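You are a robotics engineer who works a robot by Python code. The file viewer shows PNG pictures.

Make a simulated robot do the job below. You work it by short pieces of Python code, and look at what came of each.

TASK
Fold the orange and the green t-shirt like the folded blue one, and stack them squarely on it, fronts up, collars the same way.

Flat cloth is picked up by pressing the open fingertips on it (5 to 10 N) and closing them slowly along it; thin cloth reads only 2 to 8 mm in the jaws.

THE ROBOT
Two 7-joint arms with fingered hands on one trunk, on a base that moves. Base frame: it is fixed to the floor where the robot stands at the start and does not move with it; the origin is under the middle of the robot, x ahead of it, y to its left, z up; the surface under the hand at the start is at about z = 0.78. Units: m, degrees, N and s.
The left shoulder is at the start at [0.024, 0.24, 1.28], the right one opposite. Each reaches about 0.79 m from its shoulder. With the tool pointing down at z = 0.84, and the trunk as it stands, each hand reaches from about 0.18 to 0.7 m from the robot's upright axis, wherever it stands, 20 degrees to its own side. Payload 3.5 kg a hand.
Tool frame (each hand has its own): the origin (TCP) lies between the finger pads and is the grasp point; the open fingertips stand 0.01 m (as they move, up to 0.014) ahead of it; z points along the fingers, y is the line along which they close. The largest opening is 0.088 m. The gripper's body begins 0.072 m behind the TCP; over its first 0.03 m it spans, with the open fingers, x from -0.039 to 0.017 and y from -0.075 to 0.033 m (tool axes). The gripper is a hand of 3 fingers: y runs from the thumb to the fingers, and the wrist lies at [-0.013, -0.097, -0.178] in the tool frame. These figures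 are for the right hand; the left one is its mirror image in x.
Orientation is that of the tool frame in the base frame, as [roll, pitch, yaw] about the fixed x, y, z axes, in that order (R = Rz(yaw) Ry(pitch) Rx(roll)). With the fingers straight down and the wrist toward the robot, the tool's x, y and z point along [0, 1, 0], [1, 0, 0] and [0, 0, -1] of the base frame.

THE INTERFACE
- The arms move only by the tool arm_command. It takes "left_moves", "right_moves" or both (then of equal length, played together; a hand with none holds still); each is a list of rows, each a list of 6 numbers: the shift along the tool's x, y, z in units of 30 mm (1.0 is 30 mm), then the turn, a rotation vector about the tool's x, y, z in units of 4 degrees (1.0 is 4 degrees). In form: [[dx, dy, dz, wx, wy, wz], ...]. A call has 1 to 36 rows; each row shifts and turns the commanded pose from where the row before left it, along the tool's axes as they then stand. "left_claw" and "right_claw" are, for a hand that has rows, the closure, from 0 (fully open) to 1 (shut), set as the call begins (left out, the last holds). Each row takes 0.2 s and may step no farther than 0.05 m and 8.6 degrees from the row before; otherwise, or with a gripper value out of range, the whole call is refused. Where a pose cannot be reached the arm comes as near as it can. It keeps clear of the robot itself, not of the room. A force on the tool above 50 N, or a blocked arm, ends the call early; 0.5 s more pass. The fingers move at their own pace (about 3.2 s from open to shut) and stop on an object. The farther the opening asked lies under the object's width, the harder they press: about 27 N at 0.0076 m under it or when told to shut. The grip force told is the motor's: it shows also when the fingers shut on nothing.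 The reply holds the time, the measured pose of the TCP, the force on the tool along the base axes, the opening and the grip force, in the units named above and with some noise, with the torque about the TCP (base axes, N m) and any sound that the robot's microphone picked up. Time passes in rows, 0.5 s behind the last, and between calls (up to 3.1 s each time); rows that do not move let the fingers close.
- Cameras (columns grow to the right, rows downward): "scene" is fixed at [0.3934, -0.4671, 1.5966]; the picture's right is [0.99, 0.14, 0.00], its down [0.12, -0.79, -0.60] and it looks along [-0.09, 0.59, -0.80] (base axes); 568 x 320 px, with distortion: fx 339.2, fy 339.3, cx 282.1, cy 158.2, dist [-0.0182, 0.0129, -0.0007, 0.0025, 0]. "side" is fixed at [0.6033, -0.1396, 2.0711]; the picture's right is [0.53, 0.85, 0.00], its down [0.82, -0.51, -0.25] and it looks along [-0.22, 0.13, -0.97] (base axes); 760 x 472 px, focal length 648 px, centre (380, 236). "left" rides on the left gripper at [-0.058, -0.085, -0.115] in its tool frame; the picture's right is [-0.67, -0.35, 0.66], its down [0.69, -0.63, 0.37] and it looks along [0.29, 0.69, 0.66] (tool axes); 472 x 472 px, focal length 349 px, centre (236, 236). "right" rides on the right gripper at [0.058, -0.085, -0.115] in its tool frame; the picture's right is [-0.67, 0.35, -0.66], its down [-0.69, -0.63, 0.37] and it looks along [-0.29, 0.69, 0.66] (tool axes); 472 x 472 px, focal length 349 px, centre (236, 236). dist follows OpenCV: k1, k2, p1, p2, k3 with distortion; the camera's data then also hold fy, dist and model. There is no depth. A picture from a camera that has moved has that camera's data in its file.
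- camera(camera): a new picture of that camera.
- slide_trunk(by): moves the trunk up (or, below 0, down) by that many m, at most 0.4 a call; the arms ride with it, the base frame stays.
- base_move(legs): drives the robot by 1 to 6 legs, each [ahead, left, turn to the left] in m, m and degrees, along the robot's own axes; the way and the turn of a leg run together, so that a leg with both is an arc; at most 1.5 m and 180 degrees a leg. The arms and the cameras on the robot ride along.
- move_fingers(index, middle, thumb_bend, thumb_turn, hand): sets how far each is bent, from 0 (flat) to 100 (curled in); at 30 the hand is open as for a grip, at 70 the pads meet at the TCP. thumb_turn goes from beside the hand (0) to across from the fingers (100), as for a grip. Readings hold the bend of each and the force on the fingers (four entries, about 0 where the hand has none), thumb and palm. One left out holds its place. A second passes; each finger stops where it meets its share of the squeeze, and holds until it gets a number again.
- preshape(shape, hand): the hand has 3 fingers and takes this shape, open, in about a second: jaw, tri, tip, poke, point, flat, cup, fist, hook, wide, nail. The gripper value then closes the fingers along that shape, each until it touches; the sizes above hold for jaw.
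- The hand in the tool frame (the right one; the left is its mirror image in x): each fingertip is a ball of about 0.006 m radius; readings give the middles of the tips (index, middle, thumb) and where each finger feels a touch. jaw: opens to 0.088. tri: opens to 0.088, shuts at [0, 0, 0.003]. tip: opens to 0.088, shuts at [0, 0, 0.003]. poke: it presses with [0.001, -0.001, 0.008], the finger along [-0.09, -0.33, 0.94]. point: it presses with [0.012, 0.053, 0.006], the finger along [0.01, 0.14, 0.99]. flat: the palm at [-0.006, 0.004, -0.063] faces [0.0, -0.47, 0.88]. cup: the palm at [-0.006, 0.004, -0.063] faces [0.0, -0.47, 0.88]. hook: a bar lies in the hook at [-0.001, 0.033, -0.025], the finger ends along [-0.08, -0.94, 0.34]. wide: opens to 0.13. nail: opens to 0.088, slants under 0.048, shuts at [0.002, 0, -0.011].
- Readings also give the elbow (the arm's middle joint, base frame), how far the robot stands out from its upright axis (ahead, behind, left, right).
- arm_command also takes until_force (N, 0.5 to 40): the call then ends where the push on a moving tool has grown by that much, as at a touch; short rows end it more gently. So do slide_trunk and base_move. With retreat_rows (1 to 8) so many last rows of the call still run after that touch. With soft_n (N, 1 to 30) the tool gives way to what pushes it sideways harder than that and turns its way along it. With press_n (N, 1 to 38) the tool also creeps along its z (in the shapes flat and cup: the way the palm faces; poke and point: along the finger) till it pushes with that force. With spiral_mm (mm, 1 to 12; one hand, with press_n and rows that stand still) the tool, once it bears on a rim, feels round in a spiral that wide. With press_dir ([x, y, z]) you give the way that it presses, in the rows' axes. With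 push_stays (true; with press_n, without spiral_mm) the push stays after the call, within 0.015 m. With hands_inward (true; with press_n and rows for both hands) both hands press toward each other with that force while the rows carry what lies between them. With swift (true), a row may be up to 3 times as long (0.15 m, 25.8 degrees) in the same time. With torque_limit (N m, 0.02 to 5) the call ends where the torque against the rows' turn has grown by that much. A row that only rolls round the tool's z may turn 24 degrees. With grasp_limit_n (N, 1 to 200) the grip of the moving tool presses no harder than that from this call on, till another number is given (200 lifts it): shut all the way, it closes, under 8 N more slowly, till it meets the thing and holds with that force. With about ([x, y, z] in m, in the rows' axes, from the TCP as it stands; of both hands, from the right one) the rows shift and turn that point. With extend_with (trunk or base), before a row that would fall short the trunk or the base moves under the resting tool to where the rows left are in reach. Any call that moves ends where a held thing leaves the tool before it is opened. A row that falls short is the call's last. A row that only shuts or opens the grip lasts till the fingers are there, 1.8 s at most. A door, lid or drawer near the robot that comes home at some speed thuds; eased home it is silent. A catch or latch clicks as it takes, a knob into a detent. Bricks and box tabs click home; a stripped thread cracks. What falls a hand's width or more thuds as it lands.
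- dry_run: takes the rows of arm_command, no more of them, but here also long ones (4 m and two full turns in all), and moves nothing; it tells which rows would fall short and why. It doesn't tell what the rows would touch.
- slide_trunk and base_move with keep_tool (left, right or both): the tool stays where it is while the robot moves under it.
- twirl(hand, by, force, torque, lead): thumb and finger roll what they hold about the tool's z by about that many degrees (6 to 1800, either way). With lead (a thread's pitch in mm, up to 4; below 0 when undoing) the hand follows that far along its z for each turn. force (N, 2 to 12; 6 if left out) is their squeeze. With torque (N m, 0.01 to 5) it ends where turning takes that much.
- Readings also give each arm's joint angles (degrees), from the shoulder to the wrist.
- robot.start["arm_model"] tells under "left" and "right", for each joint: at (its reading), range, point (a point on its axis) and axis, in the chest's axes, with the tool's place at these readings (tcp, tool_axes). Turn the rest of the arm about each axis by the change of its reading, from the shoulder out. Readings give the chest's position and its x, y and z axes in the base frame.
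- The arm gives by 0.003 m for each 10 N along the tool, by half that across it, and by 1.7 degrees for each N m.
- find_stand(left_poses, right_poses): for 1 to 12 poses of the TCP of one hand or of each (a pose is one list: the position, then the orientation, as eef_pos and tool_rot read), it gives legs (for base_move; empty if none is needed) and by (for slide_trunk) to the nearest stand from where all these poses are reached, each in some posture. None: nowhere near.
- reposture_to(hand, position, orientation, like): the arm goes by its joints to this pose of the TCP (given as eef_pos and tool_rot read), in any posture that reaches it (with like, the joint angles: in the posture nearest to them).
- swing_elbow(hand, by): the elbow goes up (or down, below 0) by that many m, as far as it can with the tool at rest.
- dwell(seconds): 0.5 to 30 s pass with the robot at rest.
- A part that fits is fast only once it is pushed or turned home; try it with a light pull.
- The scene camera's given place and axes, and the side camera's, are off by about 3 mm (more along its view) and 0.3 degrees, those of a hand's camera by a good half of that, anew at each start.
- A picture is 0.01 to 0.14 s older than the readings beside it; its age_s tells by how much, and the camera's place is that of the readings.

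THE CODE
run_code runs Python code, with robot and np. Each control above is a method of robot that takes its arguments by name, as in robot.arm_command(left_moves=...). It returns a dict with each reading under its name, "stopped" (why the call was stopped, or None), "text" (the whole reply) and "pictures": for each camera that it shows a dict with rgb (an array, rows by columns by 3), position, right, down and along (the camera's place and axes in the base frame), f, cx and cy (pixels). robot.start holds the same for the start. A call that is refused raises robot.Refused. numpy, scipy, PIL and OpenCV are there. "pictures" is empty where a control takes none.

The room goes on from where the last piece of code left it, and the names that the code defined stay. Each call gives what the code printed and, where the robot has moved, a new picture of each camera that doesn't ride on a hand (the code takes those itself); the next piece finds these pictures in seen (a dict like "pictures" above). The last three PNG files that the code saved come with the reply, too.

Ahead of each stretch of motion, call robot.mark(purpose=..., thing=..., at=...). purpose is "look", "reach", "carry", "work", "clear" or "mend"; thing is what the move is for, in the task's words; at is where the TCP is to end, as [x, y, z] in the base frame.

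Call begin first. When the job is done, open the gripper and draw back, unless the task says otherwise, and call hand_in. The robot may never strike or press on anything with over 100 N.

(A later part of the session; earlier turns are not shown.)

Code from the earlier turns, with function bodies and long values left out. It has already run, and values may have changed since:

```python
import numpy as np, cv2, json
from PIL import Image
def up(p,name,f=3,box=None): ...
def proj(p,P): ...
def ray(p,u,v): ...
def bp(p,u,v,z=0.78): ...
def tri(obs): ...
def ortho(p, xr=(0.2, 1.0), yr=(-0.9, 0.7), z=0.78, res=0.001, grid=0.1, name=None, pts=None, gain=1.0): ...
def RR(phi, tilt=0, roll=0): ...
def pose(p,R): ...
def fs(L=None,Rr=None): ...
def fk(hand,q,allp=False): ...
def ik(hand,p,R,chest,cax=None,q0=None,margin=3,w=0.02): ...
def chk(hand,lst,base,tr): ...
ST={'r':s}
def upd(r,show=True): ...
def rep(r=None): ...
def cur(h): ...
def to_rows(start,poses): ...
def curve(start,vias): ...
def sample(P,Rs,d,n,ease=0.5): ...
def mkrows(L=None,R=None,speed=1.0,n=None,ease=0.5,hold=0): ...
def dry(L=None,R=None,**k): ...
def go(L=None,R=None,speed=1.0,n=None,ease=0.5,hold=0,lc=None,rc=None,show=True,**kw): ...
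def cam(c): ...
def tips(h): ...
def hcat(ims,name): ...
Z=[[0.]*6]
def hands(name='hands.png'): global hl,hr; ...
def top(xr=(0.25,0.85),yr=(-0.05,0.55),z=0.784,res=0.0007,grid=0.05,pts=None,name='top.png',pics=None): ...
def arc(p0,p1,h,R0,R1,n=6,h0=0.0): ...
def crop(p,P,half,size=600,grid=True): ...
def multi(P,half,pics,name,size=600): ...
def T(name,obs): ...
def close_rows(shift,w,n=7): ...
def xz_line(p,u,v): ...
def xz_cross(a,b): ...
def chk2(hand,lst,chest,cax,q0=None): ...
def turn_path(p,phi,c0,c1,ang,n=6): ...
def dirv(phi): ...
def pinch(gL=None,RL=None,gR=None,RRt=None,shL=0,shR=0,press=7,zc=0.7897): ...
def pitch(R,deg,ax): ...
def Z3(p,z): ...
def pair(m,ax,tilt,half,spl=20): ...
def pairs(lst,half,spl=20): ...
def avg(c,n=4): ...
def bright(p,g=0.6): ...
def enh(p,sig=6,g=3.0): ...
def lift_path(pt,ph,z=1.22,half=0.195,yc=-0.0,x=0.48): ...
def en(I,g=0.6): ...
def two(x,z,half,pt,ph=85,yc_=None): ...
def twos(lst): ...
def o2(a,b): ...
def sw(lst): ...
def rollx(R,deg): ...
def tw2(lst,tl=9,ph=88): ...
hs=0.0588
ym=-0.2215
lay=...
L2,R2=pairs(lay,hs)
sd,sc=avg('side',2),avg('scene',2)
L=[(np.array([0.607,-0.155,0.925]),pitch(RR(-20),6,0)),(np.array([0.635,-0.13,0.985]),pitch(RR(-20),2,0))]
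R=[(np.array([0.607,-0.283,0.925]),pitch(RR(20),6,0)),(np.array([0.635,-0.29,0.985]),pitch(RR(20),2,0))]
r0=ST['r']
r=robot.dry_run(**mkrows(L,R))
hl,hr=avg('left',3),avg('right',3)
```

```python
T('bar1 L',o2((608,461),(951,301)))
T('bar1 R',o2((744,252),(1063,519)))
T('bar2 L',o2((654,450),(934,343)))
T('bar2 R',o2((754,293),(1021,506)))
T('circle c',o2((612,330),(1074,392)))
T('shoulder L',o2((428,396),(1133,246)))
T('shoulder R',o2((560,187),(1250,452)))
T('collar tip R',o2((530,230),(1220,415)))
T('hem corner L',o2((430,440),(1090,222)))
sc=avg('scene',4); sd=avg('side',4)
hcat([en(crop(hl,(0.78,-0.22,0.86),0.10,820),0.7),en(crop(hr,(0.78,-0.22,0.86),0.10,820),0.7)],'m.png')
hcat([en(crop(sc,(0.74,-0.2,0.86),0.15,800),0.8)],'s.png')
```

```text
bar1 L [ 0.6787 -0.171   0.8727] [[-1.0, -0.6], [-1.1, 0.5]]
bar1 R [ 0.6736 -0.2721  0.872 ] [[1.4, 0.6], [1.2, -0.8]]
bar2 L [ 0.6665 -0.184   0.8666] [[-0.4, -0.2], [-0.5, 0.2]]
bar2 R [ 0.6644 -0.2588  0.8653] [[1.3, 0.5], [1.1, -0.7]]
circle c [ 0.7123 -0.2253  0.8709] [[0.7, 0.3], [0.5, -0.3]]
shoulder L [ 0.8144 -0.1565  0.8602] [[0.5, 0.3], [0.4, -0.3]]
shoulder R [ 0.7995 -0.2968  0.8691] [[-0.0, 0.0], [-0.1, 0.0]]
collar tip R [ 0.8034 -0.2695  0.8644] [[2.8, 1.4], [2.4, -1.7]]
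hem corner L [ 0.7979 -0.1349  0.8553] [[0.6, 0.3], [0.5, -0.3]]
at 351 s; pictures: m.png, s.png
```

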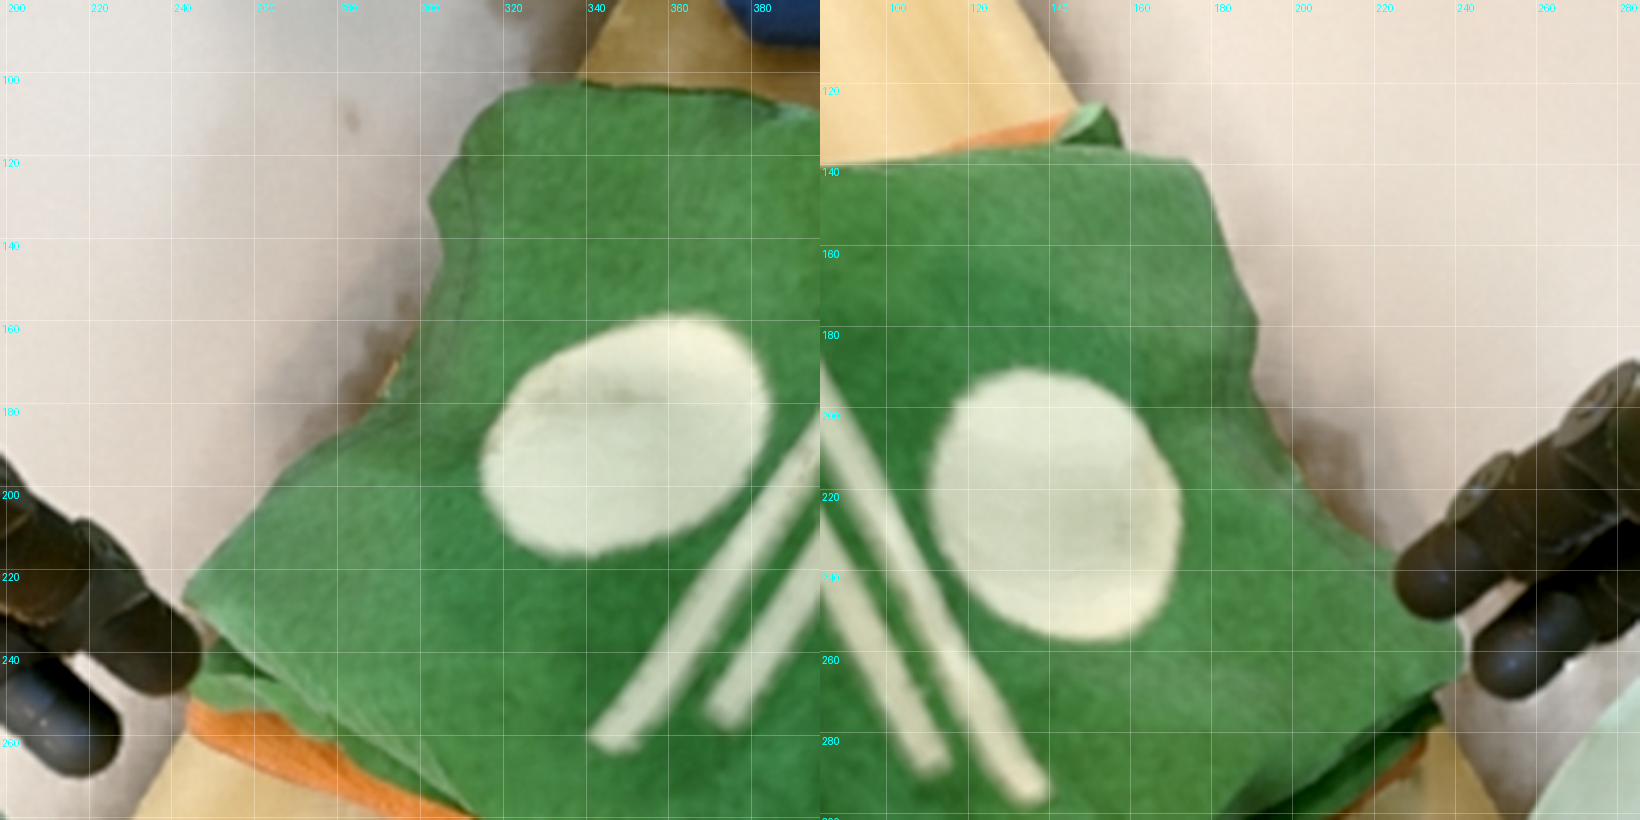

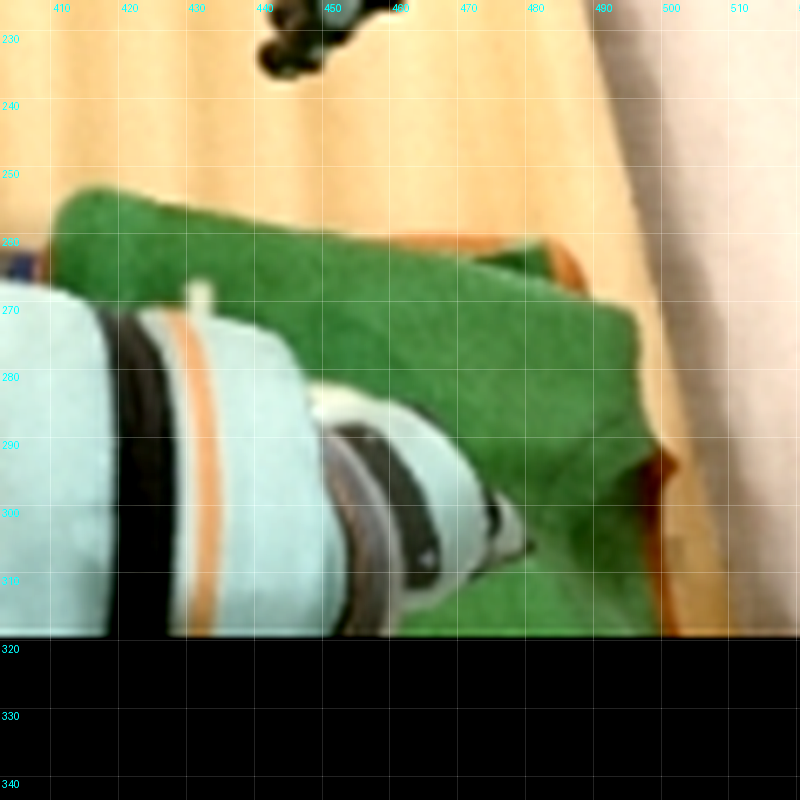

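```python
L=[(np.array([0.53,-0.02,1.02]),pitch(RR(-25),10,0))]
R=[(np.array([0.54,-0.235,1.02]),pitch(RR(20),12,0))]
r0=ST['r']; chk2('right',R,r0['chest position'],np.array(r0['chest axes']).T,r0['right_joint angles'])
r=robot.dry_run(**mkrows(L,R)); print(r['text']); assert 'short' not in r['text']
robot.mark(purpose='clear',thing='stack of t-shirts',at=[0.53,-0.02,1.02])
go(L,R,lc=0.0,rc=0.0)
hands()
sc=avg('scene',3)
hcat([en(crop(sc,(0.74,-0.2,0.86),0.15,800),0.8),en(crop(hr,(0.73,-0.22,0.85),0.14,800),0.8)],'s.png')
```

```text
right [ 0.54  -0.235  1.02 ] err 0.0 mm 0.0 deg [  61.   41.  -44.  124.   68. -110.   89.] [ 0.36 -0.54  1.07]
every row is in reach
left fingertips at the last pose, as now bent (base frame): [[0.561, -0.041, 1.023], [0.567, -0.028, 1.024], [0.496, -0.005, 1.012]]
right fingertips at the last pose, as now bent (base frame): [[0.572, -0.217, 1.024], [0.577, -0.23, 1.025], [0.505, -0.247, 1.01]]
t 352.6 stopped None base [0.0517, -0.1679, 0.1] chest [0.057, -0.168, 1.1775]
  left [0.5295, -0.0201, 1.0208] [171.1, -4.2, 65.4] F [-0.3, 0.4, 0.2] w 0.0814 gf 0.1 elb [0.296, 0.187, 0.973] q [40, 29, -12, 128, 76, -125, 62]
  right [0.5398, -0.2343, 1.0204] [168.6, 4.2, 109.4] F [-1.8, -0.2, 0.1] w 0.0814 gf 0.0 elb [0.361, -0.544, 1.079] q [62, 43, -46, 124, 69, -109, 90]
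at 355 s; pictures: scene, side, hands.png, s.png
```

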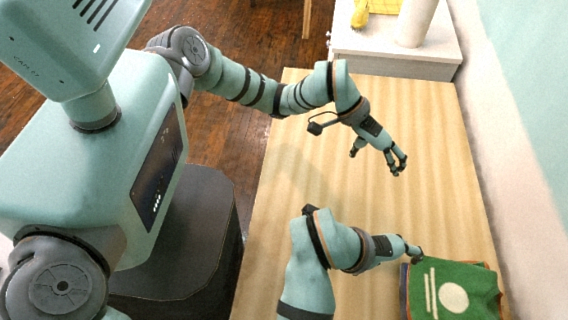

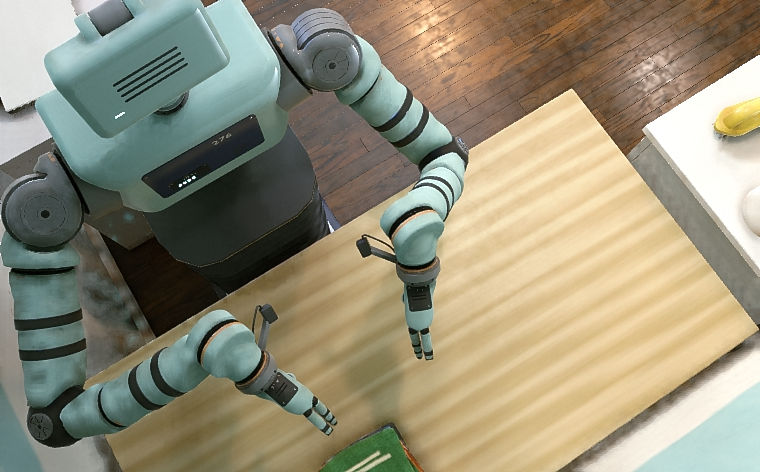

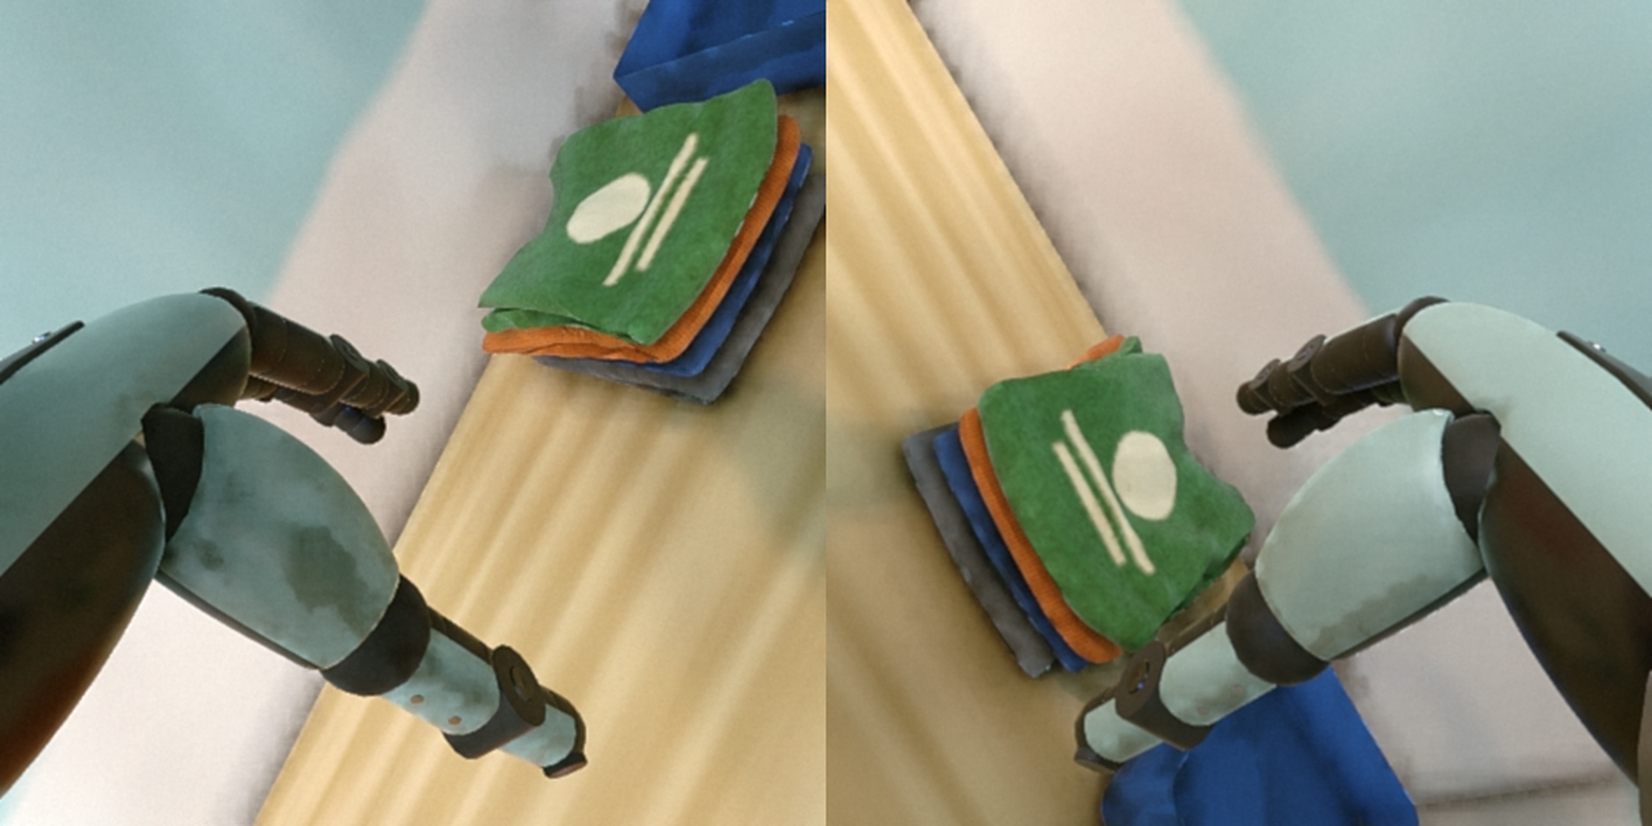

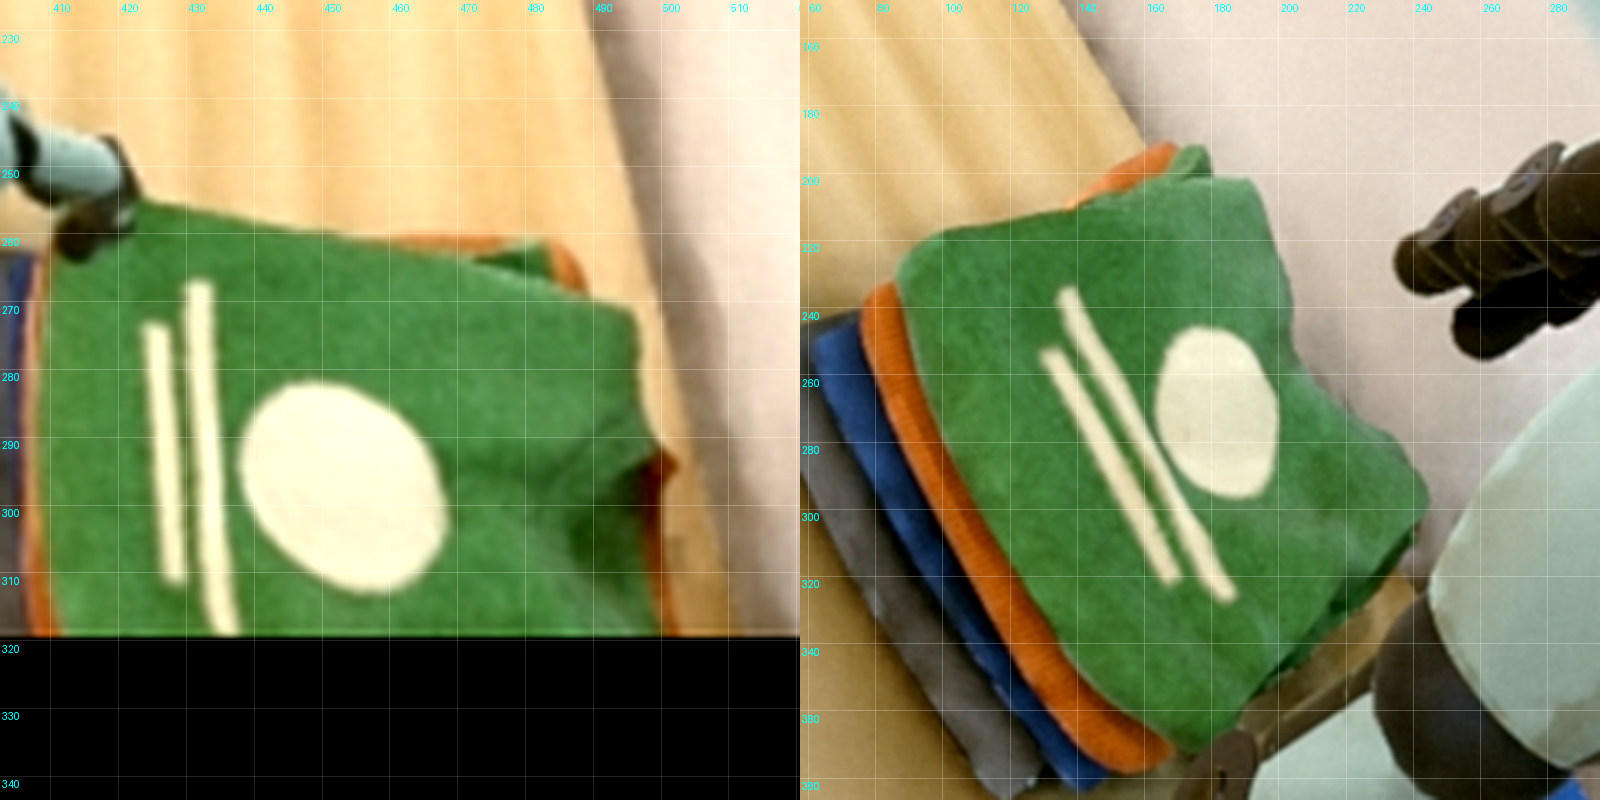

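```python
from PIL import Image
r1 = robot.camera(camera="scene"); r2 = robot.camera(camera="side")
a = r1["pictures"]["scene"]["rgb"]; b = r2["pictures"]["side"]["rgb"]
Image.fromarray(np.asarray(a).astype(np.uint8)).resize((1136,640), Image.LANCZOS).save("final_scene.png")
Image.fromarray(np.asarray(b).astype(np.uint8)).resize((1520,944), Image.LANCZOS).save("final_side.png")
print(r2["text"][:1200])
```

```text
taken
at 357 s; pictures: final_scene.png, final_side.png
```

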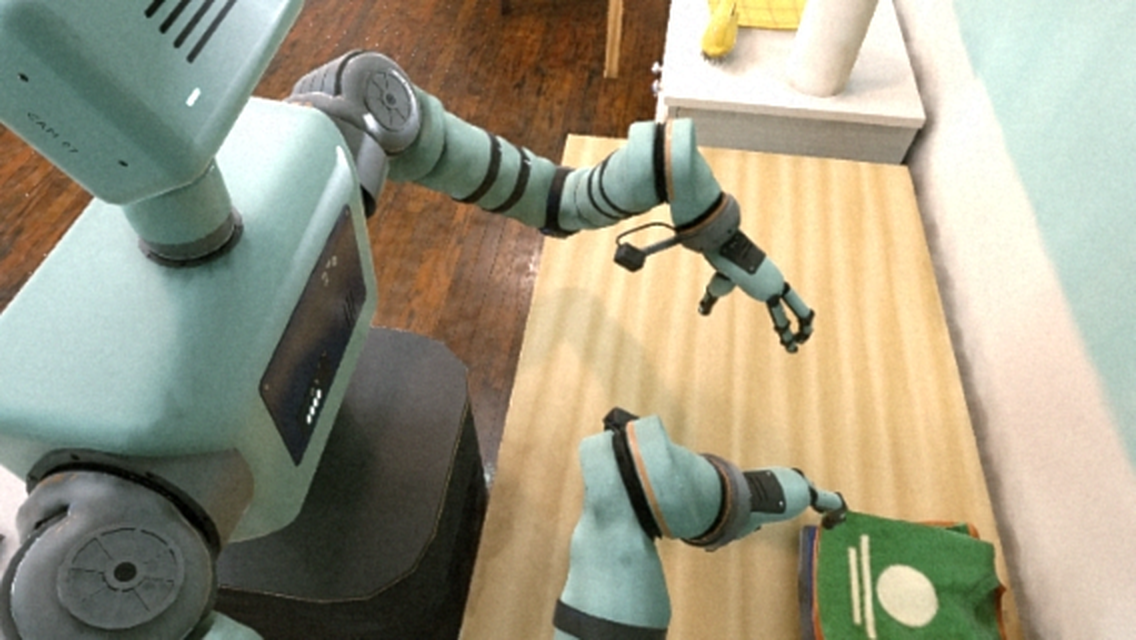

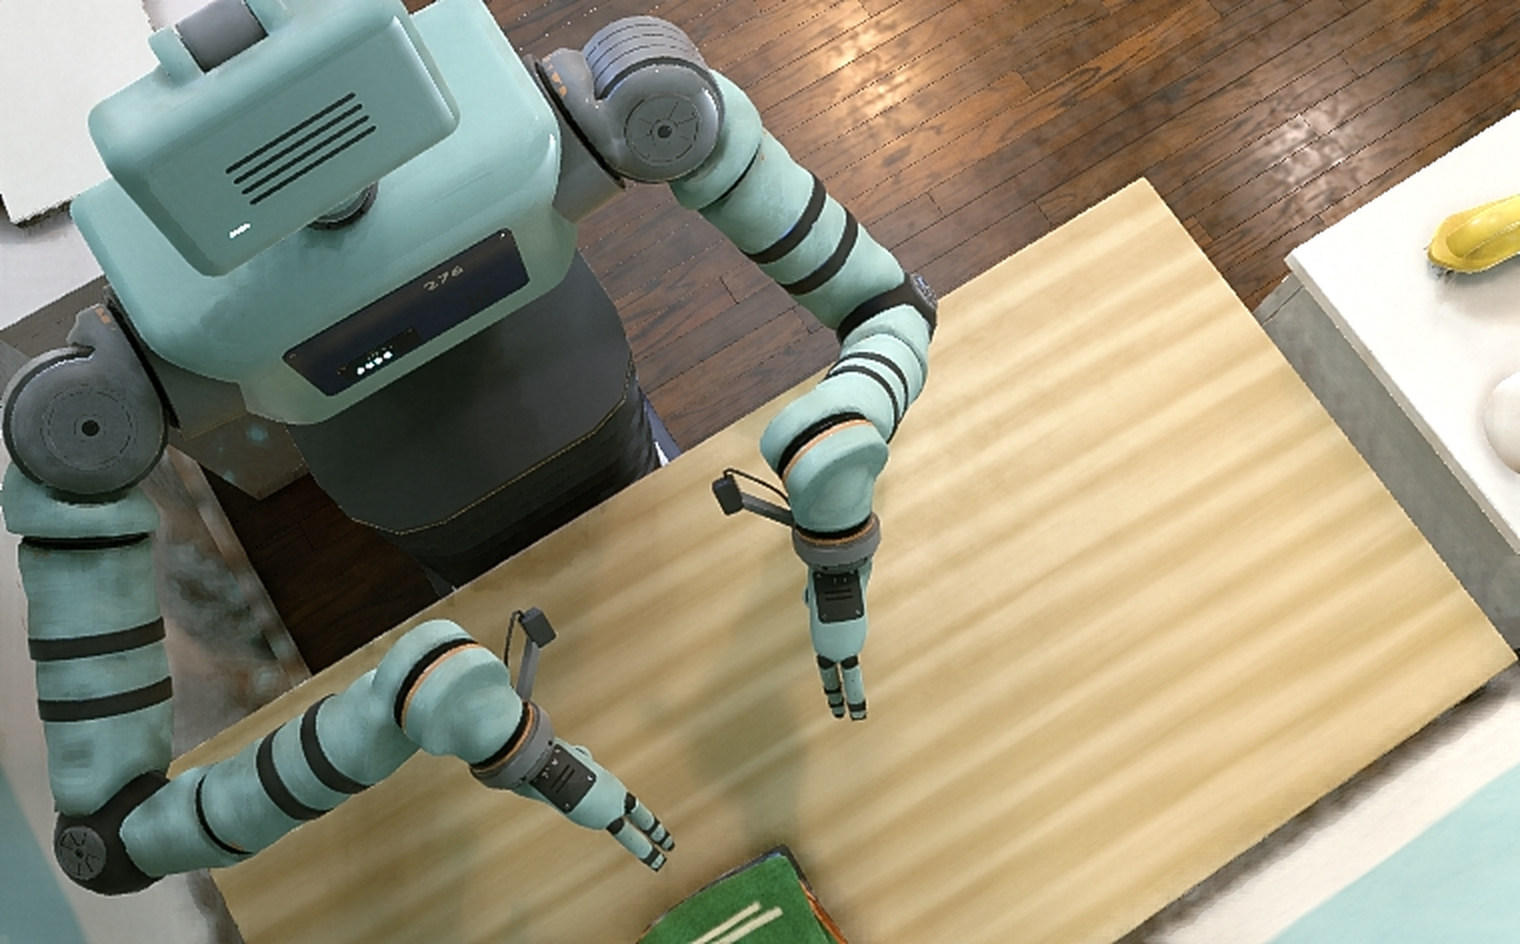

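Request:
hand_in()

```text
Handed in.
```

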